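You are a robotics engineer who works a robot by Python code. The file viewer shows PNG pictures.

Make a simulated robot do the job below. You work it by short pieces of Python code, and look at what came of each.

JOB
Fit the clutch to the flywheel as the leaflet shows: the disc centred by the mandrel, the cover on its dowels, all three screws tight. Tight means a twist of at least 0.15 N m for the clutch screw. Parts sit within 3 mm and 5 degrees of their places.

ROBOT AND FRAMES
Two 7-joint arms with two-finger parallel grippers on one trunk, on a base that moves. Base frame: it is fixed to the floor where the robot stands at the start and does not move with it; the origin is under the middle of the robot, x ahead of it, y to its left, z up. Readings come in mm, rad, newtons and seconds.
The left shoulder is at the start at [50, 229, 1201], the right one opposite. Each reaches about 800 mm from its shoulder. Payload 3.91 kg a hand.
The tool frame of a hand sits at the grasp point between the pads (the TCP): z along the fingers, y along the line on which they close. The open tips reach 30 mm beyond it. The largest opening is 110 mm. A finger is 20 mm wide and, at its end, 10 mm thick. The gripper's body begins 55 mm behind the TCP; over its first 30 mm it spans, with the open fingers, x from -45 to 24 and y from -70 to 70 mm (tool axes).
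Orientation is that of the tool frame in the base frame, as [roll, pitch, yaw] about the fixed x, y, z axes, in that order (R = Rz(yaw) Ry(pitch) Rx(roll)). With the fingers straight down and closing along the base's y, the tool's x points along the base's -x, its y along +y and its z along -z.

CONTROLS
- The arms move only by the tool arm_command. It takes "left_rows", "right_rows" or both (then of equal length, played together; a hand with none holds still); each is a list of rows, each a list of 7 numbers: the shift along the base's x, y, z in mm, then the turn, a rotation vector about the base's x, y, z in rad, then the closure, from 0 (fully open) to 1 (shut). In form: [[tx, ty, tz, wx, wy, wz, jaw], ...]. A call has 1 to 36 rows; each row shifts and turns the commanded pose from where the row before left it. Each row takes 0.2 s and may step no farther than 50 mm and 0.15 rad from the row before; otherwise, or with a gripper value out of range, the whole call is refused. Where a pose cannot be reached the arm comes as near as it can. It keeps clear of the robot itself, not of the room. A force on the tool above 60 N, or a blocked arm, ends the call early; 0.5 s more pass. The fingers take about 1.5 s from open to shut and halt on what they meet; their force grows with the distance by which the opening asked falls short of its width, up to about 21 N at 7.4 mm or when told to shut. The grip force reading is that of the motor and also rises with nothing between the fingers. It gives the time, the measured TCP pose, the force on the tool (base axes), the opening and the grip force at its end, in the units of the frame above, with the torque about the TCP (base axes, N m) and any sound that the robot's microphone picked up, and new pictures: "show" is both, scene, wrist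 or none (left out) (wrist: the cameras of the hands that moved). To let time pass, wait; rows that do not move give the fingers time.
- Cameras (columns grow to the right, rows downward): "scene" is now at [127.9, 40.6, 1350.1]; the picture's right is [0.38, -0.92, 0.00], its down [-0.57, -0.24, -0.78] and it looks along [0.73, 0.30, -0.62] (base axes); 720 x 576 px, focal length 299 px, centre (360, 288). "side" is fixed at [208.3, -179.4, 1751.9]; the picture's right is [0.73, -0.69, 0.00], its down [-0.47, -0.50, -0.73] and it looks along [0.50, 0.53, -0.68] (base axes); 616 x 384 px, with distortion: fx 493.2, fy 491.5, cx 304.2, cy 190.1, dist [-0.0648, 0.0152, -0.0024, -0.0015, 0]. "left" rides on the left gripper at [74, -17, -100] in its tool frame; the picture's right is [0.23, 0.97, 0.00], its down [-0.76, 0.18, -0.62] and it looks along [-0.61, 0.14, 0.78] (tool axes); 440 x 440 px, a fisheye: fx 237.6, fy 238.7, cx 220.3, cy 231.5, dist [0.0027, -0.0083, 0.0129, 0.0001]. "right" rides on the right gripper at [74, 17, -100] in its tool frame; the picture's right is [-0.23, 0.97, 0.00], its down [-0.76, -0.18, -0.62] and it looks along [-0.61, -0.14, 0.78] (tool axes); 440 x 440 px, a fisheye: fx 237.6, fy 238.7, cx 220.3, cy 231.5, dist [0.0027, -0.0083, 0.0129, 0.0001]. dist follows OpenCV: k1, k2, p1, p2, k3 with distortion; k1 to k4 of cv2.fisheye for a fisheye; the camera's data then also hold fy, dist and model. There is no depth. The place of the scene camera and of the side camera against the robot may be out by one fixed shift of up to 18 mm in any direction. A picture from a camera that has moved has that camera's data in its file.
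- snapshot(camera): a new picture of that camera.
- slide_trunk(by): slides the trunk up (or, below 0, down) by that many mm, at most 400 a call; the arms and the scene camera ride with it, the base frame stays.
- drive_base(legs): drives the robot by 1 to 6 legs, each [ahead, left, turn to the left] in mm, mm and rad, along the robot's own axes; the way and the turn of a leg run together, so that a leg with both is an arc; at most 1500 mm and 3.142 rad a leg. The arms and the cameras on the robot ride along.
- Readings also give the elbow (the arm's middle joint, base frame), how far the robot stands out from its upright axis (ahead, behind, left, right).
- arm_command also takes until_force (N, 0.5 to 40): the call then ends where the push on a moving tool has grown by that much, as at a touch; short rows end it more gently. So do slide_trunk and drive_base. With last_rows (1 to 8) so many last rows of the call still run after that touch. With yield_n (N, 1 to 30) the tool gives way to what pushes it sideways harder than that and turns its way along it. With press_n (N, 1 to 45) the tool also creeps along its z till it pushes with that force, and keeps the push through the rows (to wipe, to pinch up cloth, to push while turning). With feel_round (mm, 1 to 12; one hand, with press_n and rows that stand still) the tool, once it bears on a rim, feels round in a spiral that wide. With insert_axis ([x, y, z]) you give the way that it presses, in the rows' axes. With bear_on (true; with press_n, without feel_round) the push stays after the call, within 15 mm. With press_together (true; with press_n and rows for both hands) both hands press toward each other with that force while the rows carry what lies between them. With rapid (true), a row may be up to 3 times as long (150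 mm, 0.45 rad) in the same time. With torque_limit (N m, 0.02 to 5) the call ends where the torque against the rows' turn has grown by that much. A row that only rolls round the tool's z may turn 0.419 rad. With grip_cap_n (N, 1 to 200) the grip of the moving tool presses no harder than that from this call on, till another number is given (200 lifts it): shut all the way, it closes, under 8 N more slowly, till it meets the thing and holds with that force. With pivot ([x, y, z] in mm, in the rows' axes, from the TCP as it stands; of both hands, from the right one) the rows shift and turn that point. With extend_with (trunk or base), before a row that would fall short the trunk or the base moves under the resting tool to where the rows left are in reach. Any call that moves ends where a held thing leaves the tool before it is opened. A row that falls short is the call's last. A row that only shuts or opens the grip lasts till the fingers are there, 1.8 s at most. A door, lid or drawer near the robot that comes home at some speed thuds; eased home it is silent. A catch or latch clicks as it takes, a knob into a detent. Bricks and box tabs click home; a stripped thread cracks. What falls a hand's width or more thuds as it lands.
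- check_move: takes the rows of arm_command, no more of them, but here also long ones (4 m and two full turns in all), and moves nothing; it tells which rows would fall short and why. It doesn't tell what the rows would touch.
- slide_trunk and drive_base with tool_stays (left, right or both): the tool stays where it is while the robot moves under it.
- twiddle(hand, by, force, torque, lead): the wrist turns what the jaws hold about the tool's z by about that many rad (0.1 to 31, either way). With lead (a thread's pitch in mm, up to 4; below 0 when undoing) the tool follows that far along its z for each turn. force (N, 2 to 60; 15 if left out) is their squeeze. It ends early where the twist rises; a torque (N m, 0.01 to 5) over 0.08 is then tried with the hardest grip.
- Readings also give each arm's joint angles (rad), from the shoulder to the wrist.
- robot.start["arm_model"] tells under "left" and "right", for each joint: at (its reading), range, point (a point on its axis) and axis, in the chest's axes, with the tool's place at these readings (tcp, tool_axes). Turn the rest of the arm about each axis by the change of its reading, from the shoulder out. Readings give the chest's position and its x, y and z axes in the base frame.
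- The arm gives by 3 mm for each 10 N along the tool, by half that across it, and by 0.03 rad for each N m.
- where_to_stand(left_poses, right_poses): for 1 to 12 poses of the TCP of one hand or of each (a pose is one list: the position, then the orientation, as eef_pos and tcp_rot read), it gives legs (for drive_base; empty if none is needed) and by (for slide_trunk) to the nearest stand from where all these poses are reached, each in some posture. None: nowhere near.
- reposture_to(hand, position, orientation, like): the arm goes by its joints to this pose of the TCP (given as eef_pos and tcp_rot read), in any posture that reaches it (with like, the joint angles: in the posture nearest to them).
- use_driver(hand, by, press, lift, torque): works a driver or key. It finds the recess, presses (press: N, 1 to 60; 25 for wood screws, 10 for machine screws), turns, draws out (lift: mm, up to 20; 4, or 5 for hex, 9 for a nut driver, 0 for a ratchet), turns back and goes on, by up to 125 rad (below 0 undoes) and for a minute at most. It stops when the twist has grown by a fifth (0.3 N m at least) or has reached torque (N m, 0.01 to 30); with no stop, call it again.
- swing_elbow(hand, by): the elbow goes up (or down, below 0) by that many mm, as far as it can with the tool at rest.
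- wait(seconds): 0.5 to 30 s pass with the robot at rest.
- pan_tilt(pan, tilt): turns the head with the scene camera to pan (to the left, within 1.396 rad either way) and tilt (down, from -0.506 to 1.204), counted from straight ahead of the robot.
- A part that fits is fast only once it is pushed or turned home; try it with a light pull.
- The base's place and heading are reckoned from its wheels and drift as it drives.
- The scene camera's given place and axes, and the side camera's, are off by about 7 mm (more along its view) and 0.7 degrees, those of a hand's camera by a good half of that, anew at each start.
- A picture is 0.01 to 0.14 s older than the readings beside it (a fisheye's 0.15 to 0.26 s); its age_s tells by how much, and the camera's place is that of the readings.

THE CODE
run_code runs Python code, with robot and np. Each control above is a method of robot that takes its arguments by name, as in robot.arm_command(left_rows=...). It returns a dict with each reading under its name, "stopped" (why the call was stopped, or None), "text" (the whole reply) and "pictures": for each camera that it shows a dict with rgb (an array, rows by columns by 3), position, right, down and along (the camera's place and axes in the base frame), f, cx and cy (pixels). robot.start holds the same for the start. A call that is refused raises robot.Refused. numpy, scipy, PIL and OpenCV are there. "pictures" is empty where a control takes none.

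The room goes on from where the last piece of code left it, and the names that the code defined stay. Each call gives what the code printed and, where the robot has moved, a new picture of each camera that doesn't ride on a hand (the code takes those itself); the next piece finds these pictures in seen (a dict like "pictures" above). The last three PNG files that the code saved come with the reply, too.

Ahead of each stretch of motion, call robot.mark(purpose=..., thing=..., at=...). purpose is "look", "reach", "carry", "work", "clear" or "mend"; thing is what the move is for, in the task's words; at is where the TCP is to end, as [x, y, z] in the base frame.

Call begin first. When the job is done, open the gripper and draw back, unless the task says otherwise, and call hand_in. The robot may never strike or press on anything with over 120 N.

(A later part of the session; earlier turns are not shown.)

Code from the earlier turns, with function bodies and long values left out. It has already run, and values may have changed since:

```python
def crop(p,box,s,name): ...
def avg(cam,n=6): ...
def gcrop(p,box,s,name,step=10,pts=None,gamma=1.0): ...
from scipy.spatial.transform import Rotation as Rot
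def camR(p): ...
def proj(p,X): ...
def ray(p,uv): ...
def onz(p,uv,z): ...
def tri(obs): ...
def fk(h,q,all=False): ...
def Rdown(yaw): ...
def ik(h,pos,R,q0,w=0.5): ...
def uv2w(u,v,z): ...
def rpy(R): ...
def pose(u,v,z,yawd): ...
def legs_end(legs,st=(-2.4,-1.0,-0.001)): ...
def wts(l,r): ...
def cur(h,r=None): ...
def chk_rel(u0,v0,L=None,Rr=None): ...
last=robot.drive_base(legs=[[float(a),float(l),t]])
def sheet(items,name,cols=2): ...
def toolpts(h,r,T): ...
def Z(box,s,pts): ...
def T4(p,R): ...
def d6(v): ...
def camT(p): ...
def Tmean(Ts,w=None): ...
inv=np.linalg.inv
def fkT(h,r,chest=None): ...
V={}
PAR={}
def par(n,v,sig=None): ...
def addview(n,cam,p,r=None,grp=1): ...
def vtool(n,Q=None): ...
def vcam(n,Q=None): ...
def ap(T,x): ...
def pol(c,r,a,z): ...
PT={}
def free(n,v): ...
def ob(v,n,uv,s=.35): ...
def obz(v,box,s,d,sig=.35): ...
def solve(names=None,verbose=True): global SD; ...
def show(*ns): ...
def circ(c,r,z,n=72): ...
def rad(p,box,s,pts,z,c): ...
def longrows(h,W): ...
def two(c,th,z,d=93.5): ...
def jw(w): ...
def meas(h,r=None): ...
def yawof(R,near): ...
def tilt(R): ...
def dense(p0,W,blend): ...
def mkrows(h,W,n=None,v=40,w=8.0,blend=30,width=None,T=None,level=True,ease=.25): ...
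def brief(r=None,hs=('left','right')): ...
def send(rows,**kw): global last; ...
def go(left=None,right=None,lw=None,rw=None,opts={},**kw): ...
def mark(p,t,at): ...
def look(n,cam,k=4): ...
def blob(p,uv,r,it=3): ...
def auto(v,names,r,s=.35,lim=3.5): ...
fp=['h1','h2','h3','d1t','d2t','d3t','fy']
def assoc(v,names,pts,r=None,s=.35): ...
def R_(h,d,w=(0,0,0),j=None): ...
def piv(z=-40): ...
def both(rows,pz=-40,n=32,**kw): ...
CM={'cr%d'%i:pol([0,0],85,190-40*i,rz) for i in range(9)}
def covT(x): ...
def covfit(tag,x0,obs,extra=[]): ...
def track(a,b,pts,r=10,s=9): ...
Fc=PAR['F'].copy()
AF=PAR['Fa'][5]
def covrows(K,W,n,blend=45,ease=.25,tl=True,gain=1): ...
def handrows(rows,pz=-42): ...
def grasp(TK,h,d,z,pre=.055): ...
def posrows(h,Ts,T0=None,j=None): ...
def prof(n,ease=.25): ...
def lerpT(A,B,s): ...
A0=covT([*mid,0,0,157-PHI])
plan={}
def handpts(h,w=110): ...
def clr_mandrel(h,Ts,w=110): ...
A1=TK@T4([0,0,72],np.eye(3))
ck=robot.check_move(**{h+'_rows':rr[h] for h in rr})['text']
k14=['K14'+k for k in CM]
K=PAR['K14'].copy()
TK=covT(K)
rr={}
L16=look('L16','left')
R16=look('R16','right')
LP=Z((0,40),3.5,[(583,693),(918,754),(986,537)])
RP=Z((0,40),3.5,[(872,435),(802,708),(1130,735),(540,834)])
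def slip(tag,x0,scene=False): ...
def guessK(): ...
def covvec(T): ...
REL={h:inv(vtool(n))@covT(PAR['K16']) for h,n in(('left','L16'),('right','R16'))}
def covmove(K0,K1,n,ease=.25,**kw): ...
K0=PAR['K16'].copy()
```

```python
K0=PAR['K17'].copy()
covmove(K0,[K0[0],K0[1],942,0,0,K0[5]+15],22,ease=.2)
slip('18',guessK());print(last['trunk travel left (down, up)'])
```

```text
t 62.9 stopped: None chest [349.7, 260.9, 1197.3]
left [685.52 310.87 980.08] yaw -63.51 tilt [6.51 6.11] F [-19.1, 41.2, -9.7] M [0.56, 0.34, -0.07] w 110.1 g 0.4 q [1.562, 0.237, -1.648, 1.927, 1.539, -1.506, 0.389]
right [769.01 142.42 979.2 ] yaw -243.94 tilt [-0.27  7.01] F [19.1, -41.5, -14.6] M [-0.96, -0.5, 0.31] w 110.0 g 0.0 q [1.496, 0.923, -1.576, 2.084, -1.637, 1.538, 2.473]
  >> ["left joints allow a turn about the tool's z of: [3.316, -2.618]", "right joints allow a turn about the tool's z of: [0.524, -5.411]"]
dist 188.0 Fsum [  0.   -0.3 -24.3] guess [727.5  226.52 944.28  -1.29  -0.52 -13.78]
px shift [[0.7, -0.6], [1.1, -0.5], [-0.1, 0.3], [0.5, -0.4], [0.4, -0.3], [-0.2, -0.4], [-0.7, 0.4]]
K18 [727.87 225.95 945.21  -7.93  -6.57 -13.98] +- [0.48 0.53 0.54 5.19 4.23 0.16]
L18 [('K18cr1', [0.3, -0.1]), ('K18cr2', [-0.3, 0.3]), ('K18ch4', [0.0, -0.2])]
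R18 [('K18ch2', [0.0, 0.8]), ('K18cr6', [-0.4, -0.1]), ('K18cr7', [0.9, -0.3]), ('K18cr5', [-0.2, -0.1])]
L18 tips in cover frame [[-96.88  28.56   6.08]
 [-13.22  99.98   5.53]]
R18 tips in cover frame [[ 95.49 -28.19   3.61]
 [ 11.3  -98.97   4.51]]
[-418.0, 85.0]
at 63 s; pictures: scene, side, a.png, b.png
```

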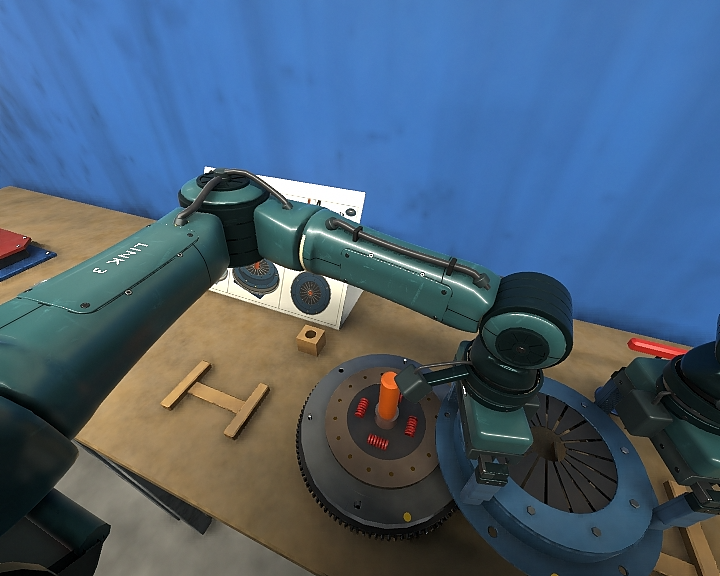

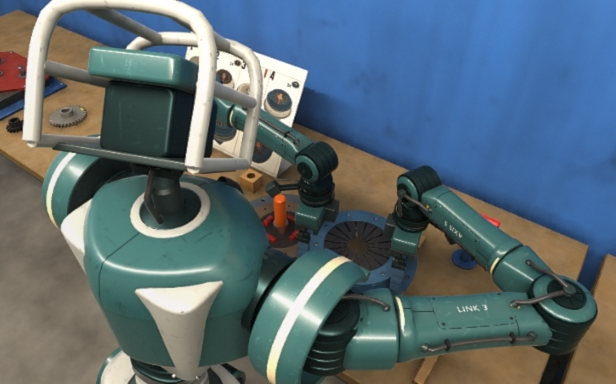

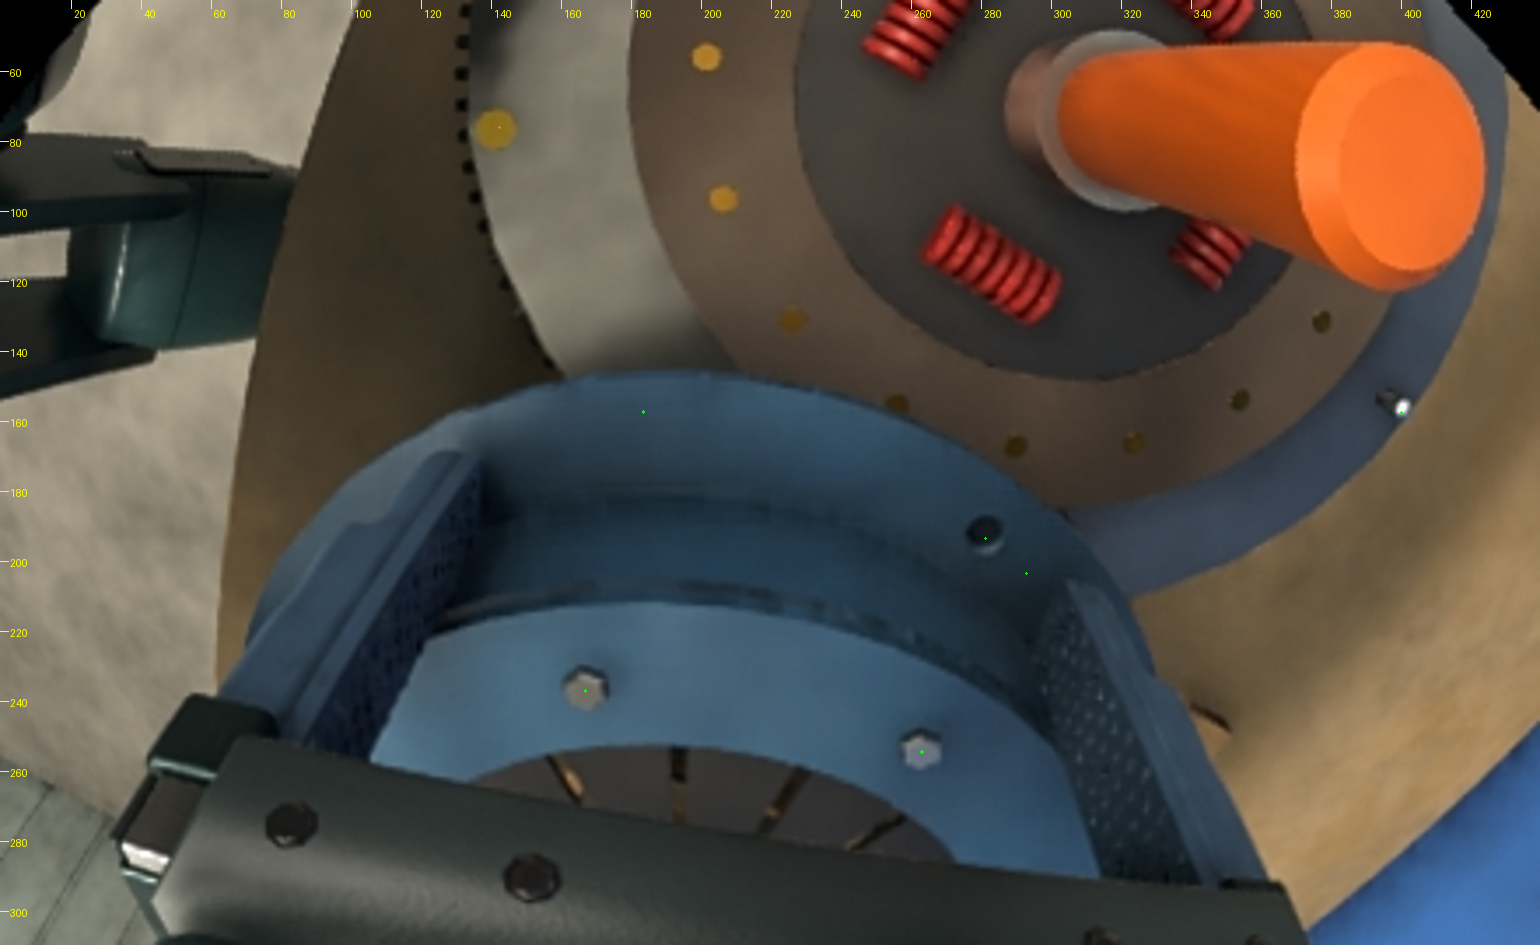

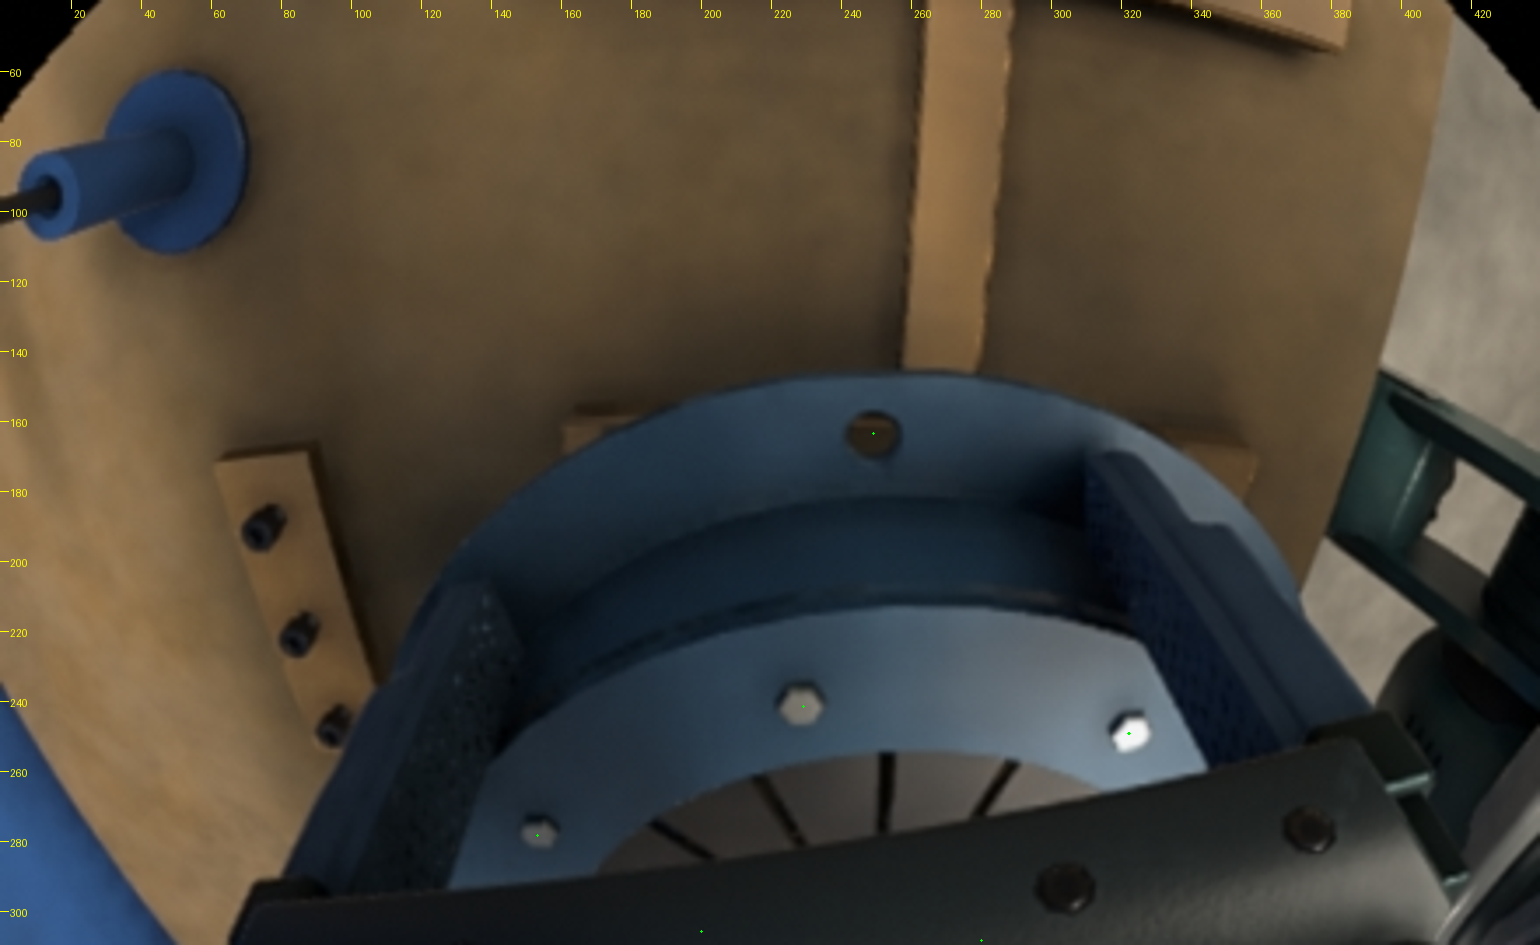

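```python
mark('carry','cover',grasp(covT([*Fc[:2],908,0,0,AF]),'left',94,35)[:3,3])
last=robot.slide_trunk(by=82);brief();print(guessK())
slip('19',guessK())
```

```text
t 64.5 stopped: None chest [350.1, 259.6, 1281.0]
left [ 685.46  310.09 1062.02] yaw -63.52 tilt [5.83 5.59] F [-18.7, 41.2, -9.3] M [0.47, 0.29, -0.09] w 110.1 g 0.1 q [1.559, 0.237, -1.651, 1.927, 1.534, -1.503, 0.389]
right [ 768.83  142.34 1061.02] yaw -243.94 tilt [-0.69  7.55] F [19.1, -41.2, -14.1] M [-0.99, -0.5, 0.25] w 110.0 g 0.1 q [1.489, 0.922, -1.574, 2.084, -1.642, 1.538, 2.473]
[ 727.37  226.07 1026.19   -1.84   -0.51  -13.78]
px shift [[0.6, -0.6], [1.4, -0.0], [-0.1, -0.4], [0.5, -0.2], [0.3, -0.2], [-0.2, -0.4], [-1.1, 0.6]]
K19 [ 727.85  226.21 1026.93   -2.5    -1.87  -14.  ] +- [0.47 0.52 0.54 5.2  4.14 0.16]
L19 [('K19cr1', [0.1, -0.0]), ('K19cr2', [-0.4, -0.1]), ('K19ch4', [0.3, 0.1])]
R19 [('K19ch2', [-0.1, 0.7]), ('K19cr6', [-0.5, -0.2]), ('K19cr7', [1.0, -0.1]), ('K19cr5', [-0.1, -0.1])]
L19 tips in cover frame [[-96.34  28.17   5.38]
 [-12.67  99.59   5.06]]
R19 tips in cover frame [[ 95.49 -28.28   3.51]
 [ 11.3  -99.07   4.33]]
at 65 s; pictures: scene, side, a.png, b.png
```

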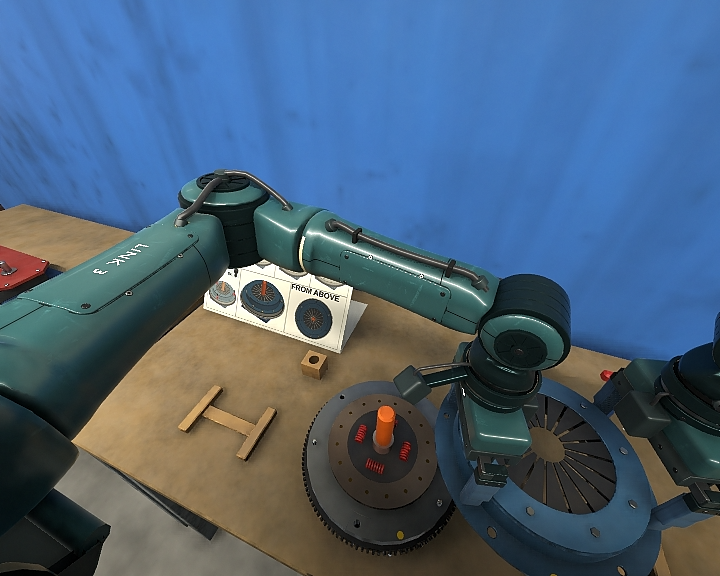

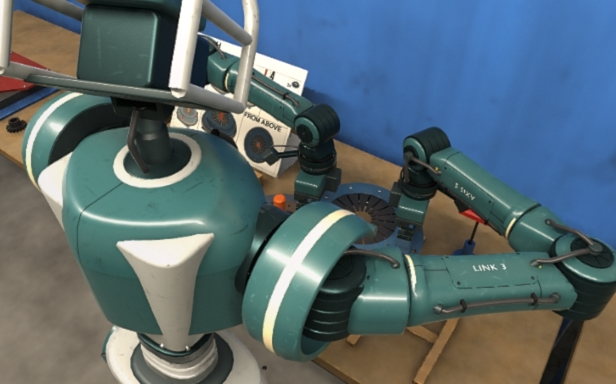

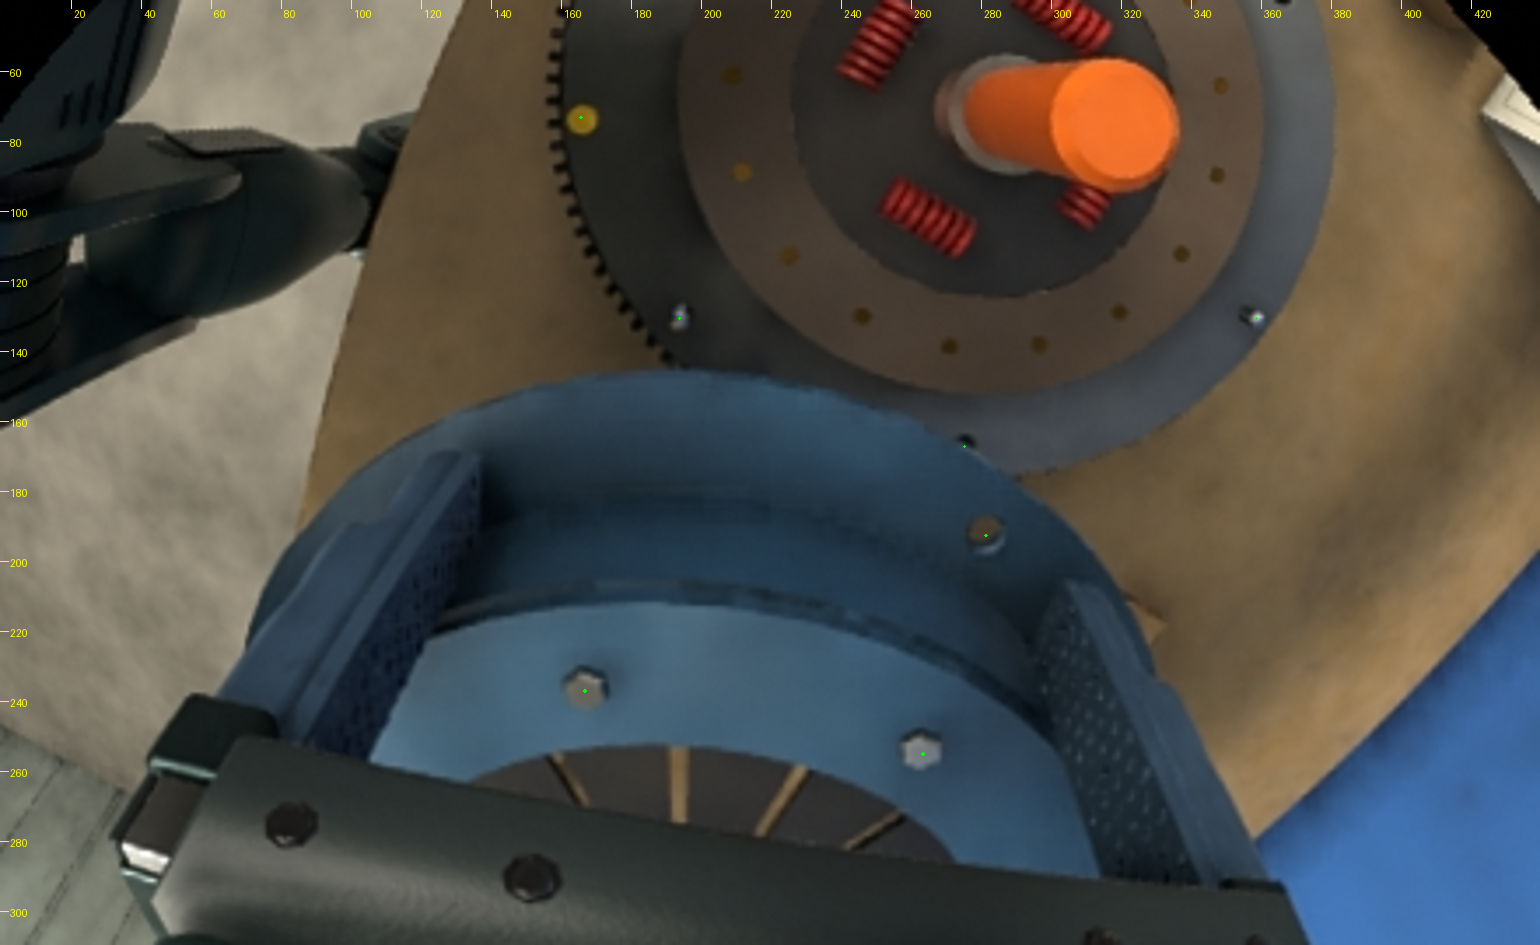

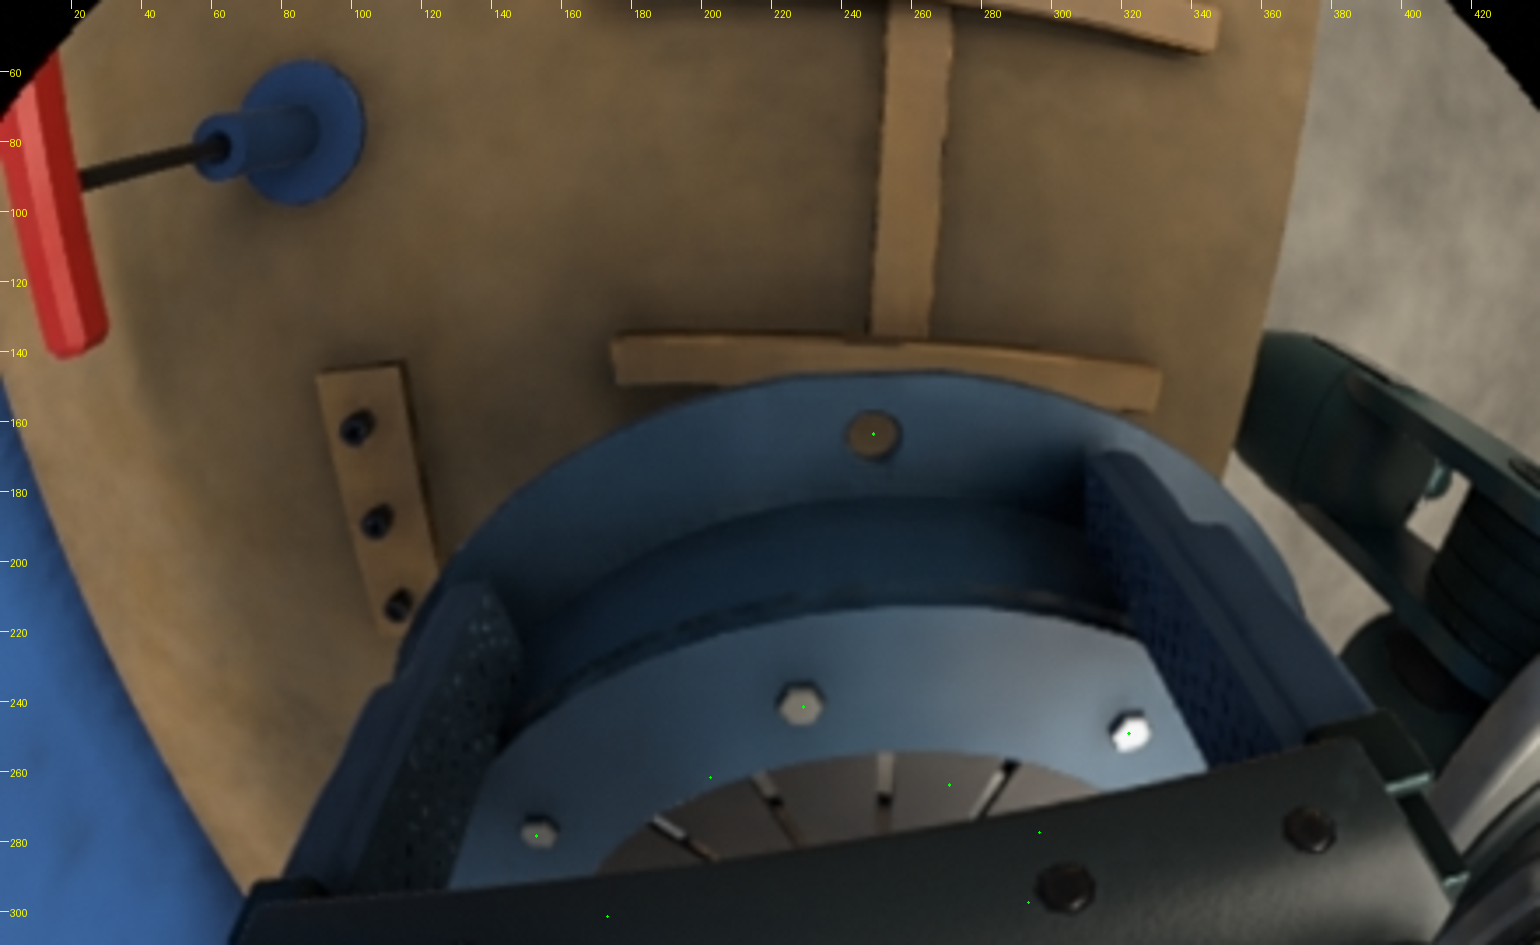

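```python
K0=PAR['K19'].copy();KE=np.array([*Fc[:2],1027,0,0,AF])
Ts=[lerpT(covT(K0),covT(KE),s) for s in np.linspace(0,1,21)[1:]]
ck=robot.check_move(**{h+'_rows':posrows(h,[T@inv(covT(K0))@meas(h) for T in Ts]) for h in('left','right')})['text'];print(ck)
def quick():
    e=[]
    for h,ref,pts in(('left',L16,LP[:2]),('right',R16,RP[1:])):
        e+=list((np.array(track(ref,last['pictures'][h],pts,s=14))-pts)[:,1])
    print('dy',np.round(e,1));return np.median(np.abs(e))
if ck.startswith('every'):
    Kc=K0.copy()
    for i in range(3):
        K1=covvec(lerpT(covT(Kc),covT(KE),1/(3-i)))
        covmove(Kc,K1,16,ease=.18,show='wrist')
        Kc=guessK()
        if quick()>1.5 or last['stopped']: break
    slip('20',guessK())
    S20=look('S20','scene');gcrop(S20,(240,300,560,576),5,'c.png',pts=proj(vcam('S20'),[PT['K20'+k](PAR) for k in CM]))
```

```text
every row is in reach
t 68.2 stopped: None chest [349.6, 259.9, 1281.1]
left [ 660.54  367.09 1063.04] yaw -54.68 tilt [5.22 8.35] F [-22.8, 35.9, -9.9] M [0.58, 0.46, 0.09] w 110.1 g 0.4 q [1.555, 0.44, -1.651, 2.117, 1.52, -1.51, 0.531]
right [ 767.79  213.01 1062.17] yaw -235.16 tilt [2.07 8.84] F [23.2, -35.6, -14.0] M [-0.86, -0.65, 0.27] w 110.0 g 0.5 q [1.489, 0.688, -1.567, 1.979, -1.641, 1.55, 2.45]
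  >> ["left joints allow a turn about the tool's z of: [3.491, -2.443]", "right joints allow a turn about the tool's z of: [0.524, -5.411]"]
dist 187.7 Fsum [  0.4   0.3 -23.9] guess [ 714.4   290.04 1027.4     0.37    0.92   -4.97]
dy [-0.6 -0.5 -0.3 -0.4  0.4]
t 71.9 stopped: None chest [349.7, 260.8, 1280.5]
left [ 634.17  421.31 1062.52] yaw -46.42 tilt [3.59 9.89] F [-28.7, 34.4, -11.5] M [0.37, 0.52, 0.16] w 110.1 g 0.5 q [1.548, 0.653, -1.653, 2.274, 1.503, -1.515, 0.62]
right [ 764.02  285.04 1062.17] yaw -227.03 tilt [-5.21  7.43] F [28.3, -34.5, -13.7] M [-0.56, -0.77, 0.41] w 110.0 g 0.3 q [1.492, 0.452, -1.569, 1.836, -1.642, 1.562, 2.398]
  >> ["left joints allow a turn about the tool's z of: [3.491, -2.443]", "right joints allow a turn about the tool's z of: [0.524, -5.411]"]
dist 188.2 Fsum [ -0.4  -0.1 -25.2] guess [ 699.42  353.16 1026.87   -2.96    0.6     3.22]
dy [-0.6 -0.7 -0.3 -0.6  0.2]
t 75.5 stopped: None chest [349.7, 261.0, 1280.5]
left [ 609.34  473.04 1063.49] yaw -37.97 tilt [ 1.   12.15] F [-33.5, 31.0, -10.4] M [0.36, 0.59, 0.24] w 110.1 g 0.0 q [1.539, 0.878, -1.651, 2.395, 1.491, -1.52, 0.663]
right [ 756.6   356.93 1061.6 ] yaw -218.47 tilt [-4.92 11.5 ] F [32.8, -31.0, -14.1] M [-0.46, -0.76, 0.48] w 110.0 g 0.6 q [1.494, 0.222, -1.571, 1.644, -1.637, 1.564, 2.288]
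  >> ["left joints allow a turn about the tool's z of: [3.665, -2.269]", "right joints allow a turn about the tool's z of: [0.698, -5.236]"]
dist 187.5 Fsum [ -0.7   0.  -24.5] guess [ 683.11  414.95 1027.26   -2.9     3.53   11.73]
dy [-0.7 -0.7 -0.2 -0.8 -0.1]
px shift [[0.7, -0.7], [0.4, -0.7], [0.2, -0.2], [0.5, -0.4], [0.4, -0.2], [-1.1, -0.6], [-0.8, 0.1]]
K20 [ 683.44  414.93 1027.73   -2.85   -0.17   11.44] +- [0.53 0.5  0.54 4.56 5.08 0.17]
L20 [('K20cr1', [0.1, -0.4]), ('K20cr2', [0.2, 0.3]), ('K20ch4', [-0.3, -0.1])]
R20 [('K20ch2', [-0.1, 0.8]), ('K20cr6', [-0.4, -0.4]), ('K20cr7', [1.6, -0.2]), ('K20cr5', [-0.1, -0.0])]
L20 tips in cover frame [[-96.45  28.3    5.98]
 [-12.91  99.86   5.47]]
R20 tips in cover frame [[ 95.55 -28.28   3.8 ]
 [ 11.4  -99.12   4.69]]
at 76 s; pictures: scene, side, a.png, b.png, c.png
```

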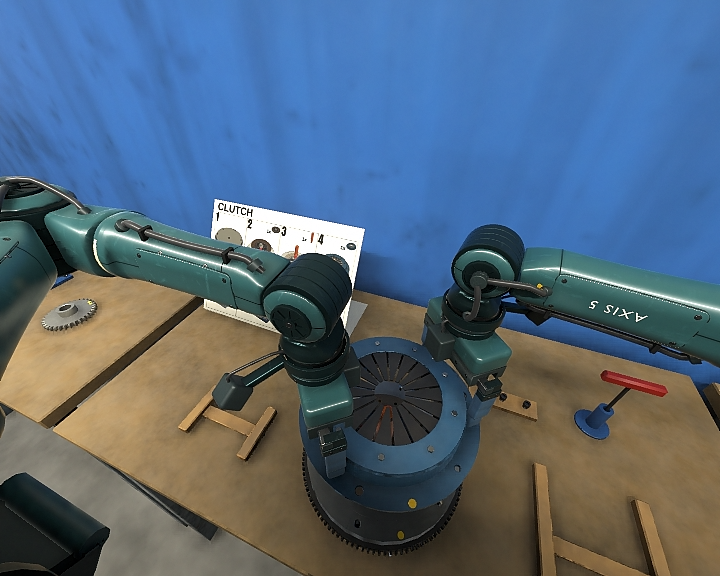

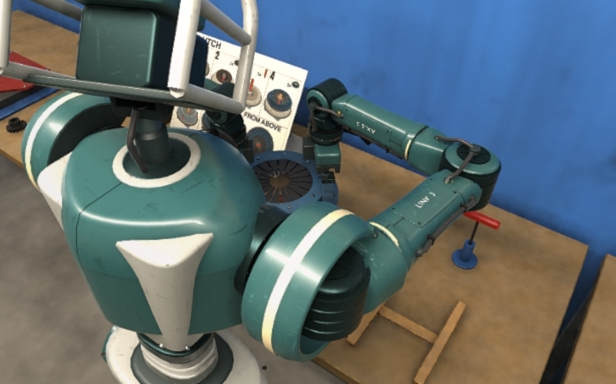

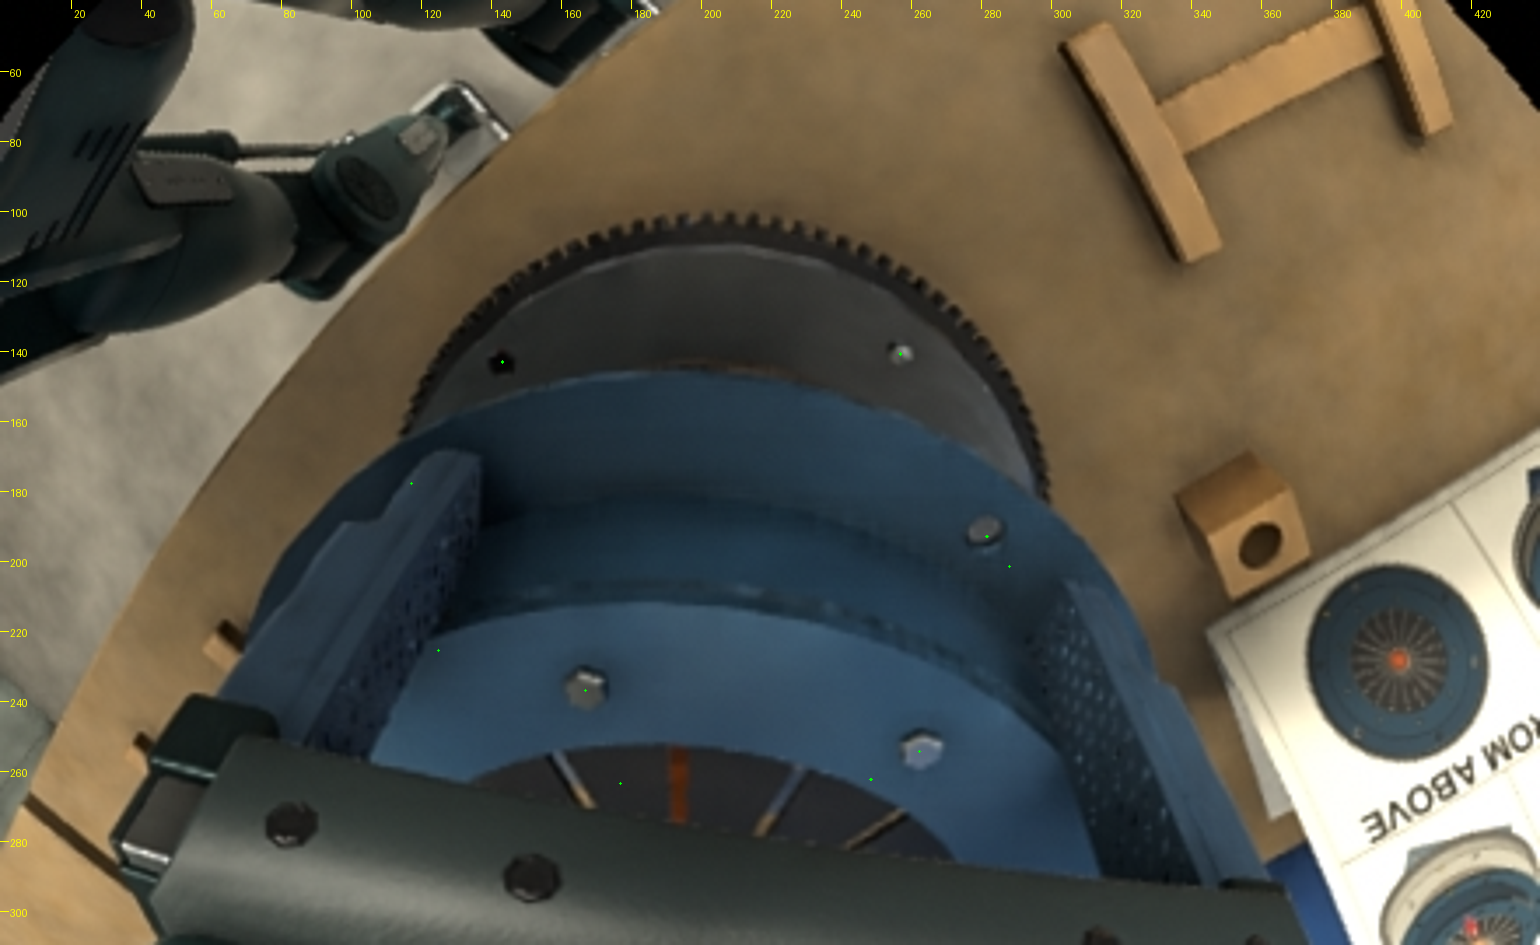

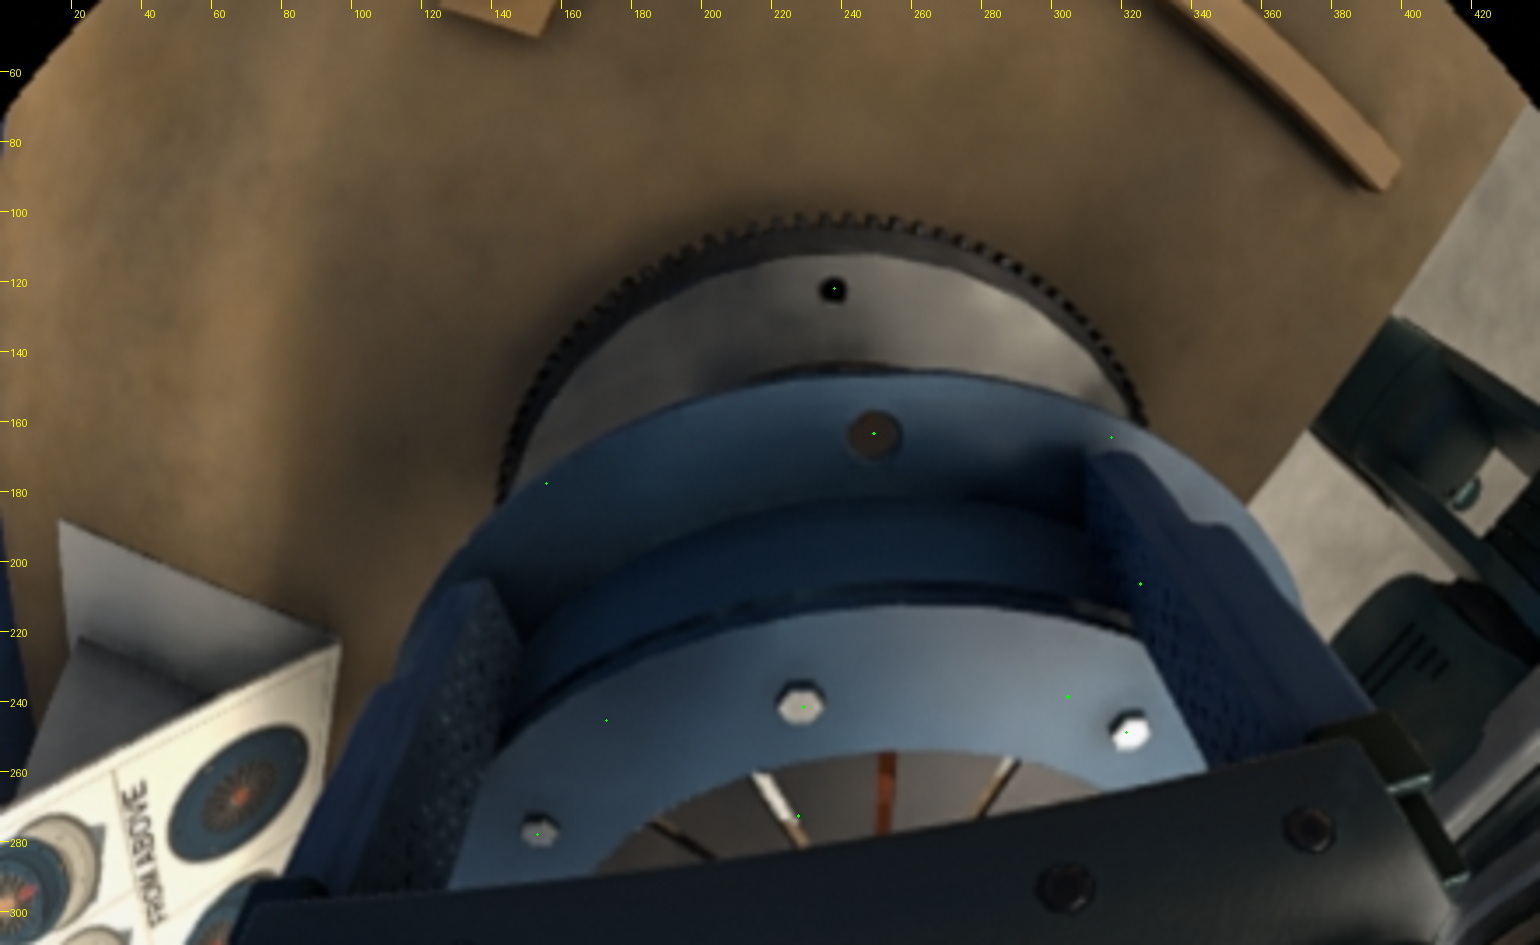

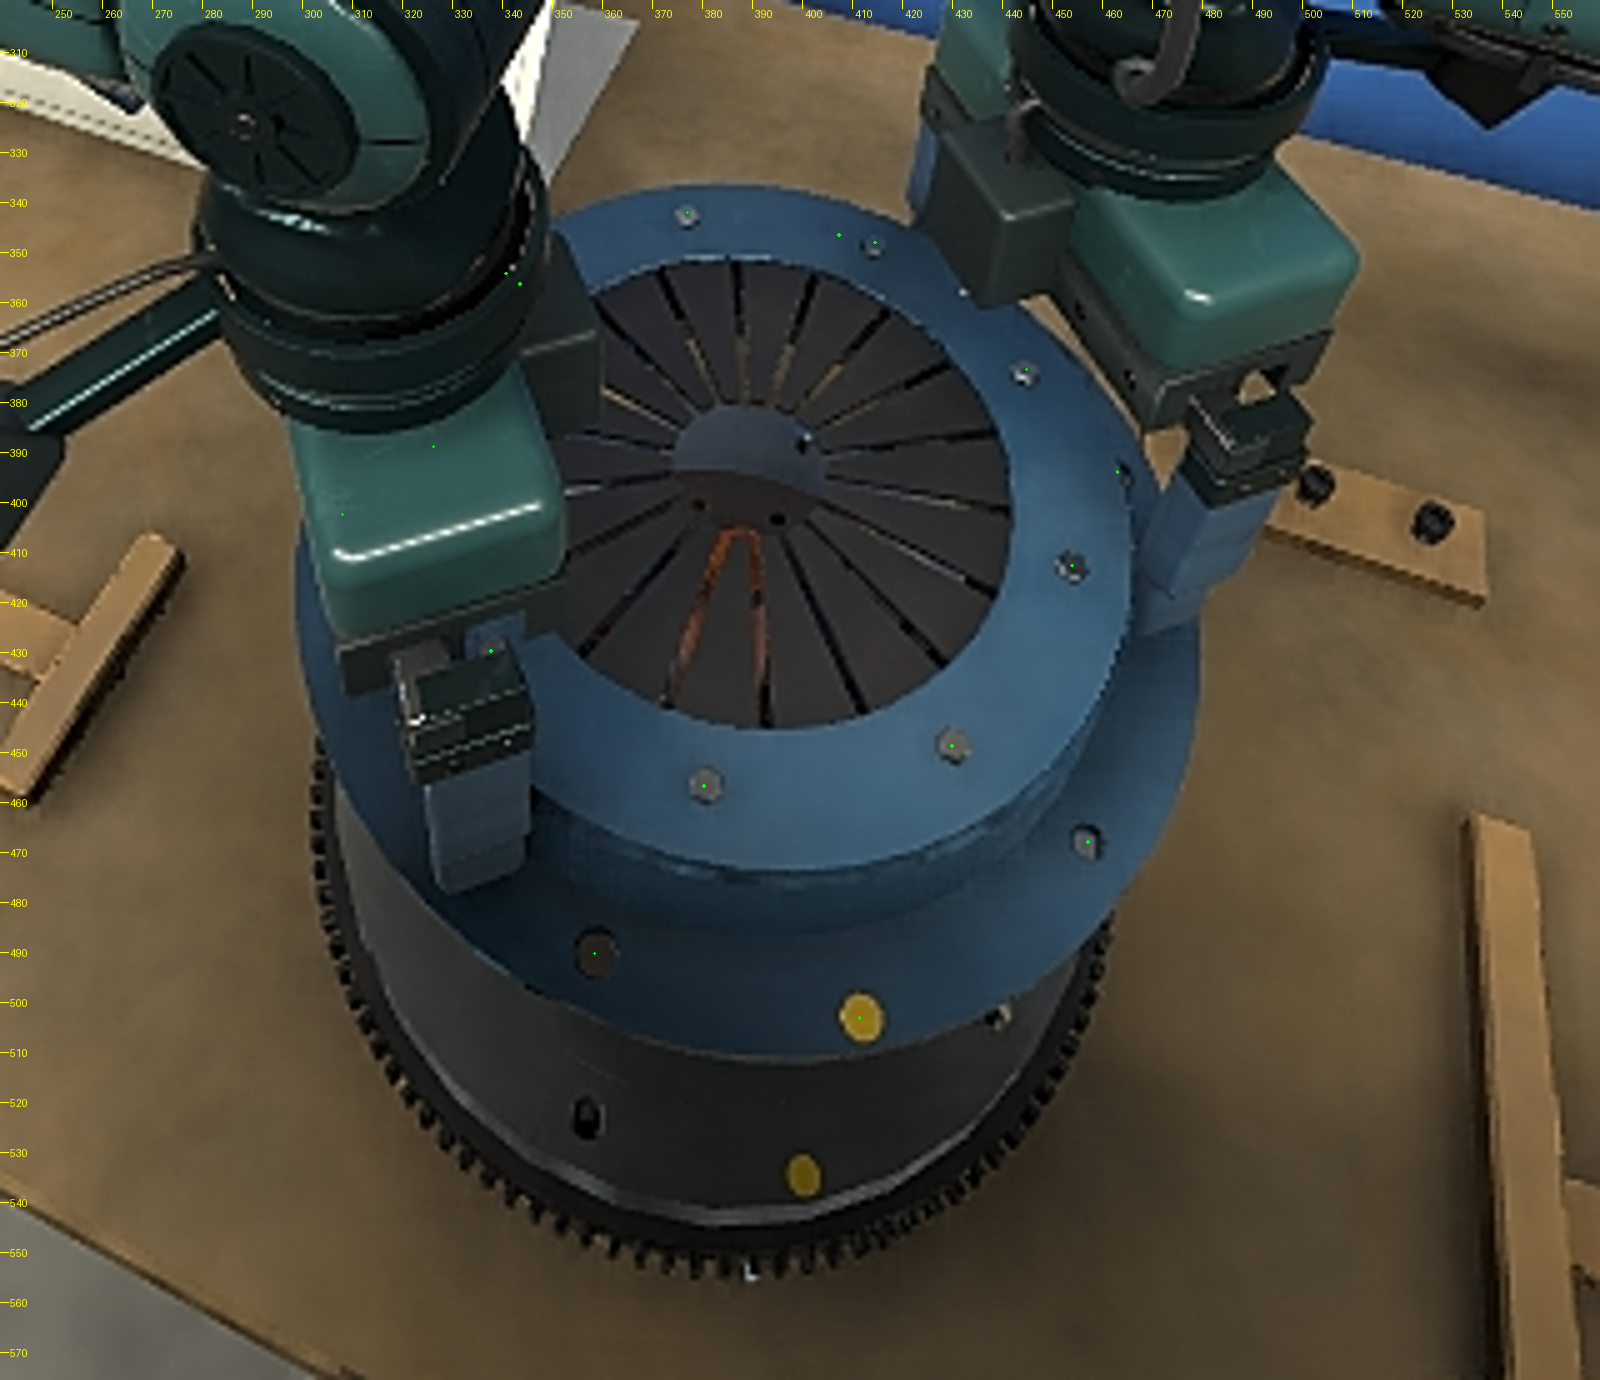

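```python
assoc('S20',['K20'+k for k in CM if k not in('ch5',)]+['fy','h1'],Z((240,300),5,[(687,215),(874,245),(1025,373),(1072,567),(954,746),(706,785),(597,954),(862,1017),(1087,842),(804,1175),(587,1117)]),s=.4)
obz('L20',(0,40),3.5,dict(h1=(502,362)),.45);obz('R20',(0,40),3.5,dict(h3=(834,290)),.45)
solve(['K20','v_S20','v_L20','v_R20'],False);show('K20','v_S20');print(Fc,AF)
if np.linalg.norm(PAR['K20'][:2]-Fc[:2])<4:
    last=robot.slide_trunk(by=-86);brief();print(guessK())
    slip('21',guessK())
    S21=look('S21','scene');gcrop(S21,(270,310,510,560),6,'c.png',pts=proj(vcam('S21'),[PT['K21'+k](PAR) for k in CM]))
```

```text
K20 [ 683.35  414.8  1027.43   -1.48    4.26   11.53] +- [0.32 0.28 0.42 3.46 4.02 0.1 ]
v_S20 [-0.14 -0.19 -0.47  0.04  0.19  0.03] +- [0.44 0.48 0.52 0.87 0.96 1.02]
[680.62 413.94 904.77] 11.443239590166025
t 77.1 stopped: None chest [349.9, 261.9, 1195.6]
left [609.56 473.11 977.86] yaw -38.09 tilt [ 1.32 12.3 ] F [-33.1, 31.4, -12.4] M [0.37, 0.58, 0.18] w 110.1 g 0.3 q [1.531, 0.878, -1.646, 2.395, 1.485, -1.524, 0.661]
right [756.98 357.49 976.24] yaw -218.59 tilt [-4.18  9.73] F [32.9, -31.4, -14.1] M [-0.48, -0.7, 0.53] w 110.0 g 1.2 q [1.487, 0.222, -1.566, 1.644, -1.644, 1.567, 2.29]
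[683.44 415.28 941.7   -2.38   2.73  11.61]
px shift [[0.8, -0.7], [0.4, -1.3], [0.1, -0.2], [0.7, -0.3], [0.6, -0.2], [-1.2, -0.6], [-1.2, 0.2]]
K21 [683.6  414.59 942.48  -5.85  -3.25  11.41] +- [0.52 0.51 0.54 4.59 5.03 0.17]
L21 [('K21cr1', [0.2, -0.5]), ('K21cr2', [0.3, 0.6]), ('K21ch4', [-0.4, -0.1])]
R21 [('K21ch2', [-0.2, 0.6]), ('K21cr6', [-0.6, -0.2]), ('K21cr7', [2.0, -0.1]), ('K21cr5', [0.2, -0.1])]
L21 tips in cover frame [[-96.67  28.49   6.26]
 [-13.02  99.92   5.84]]
R21 tips in cover frame [[ 95.43 -28.12   3.63]
 [ 11.25 -98.92   4.37]]
at 77 s; pictures: scene, side, a.png, b.png, c.png
```

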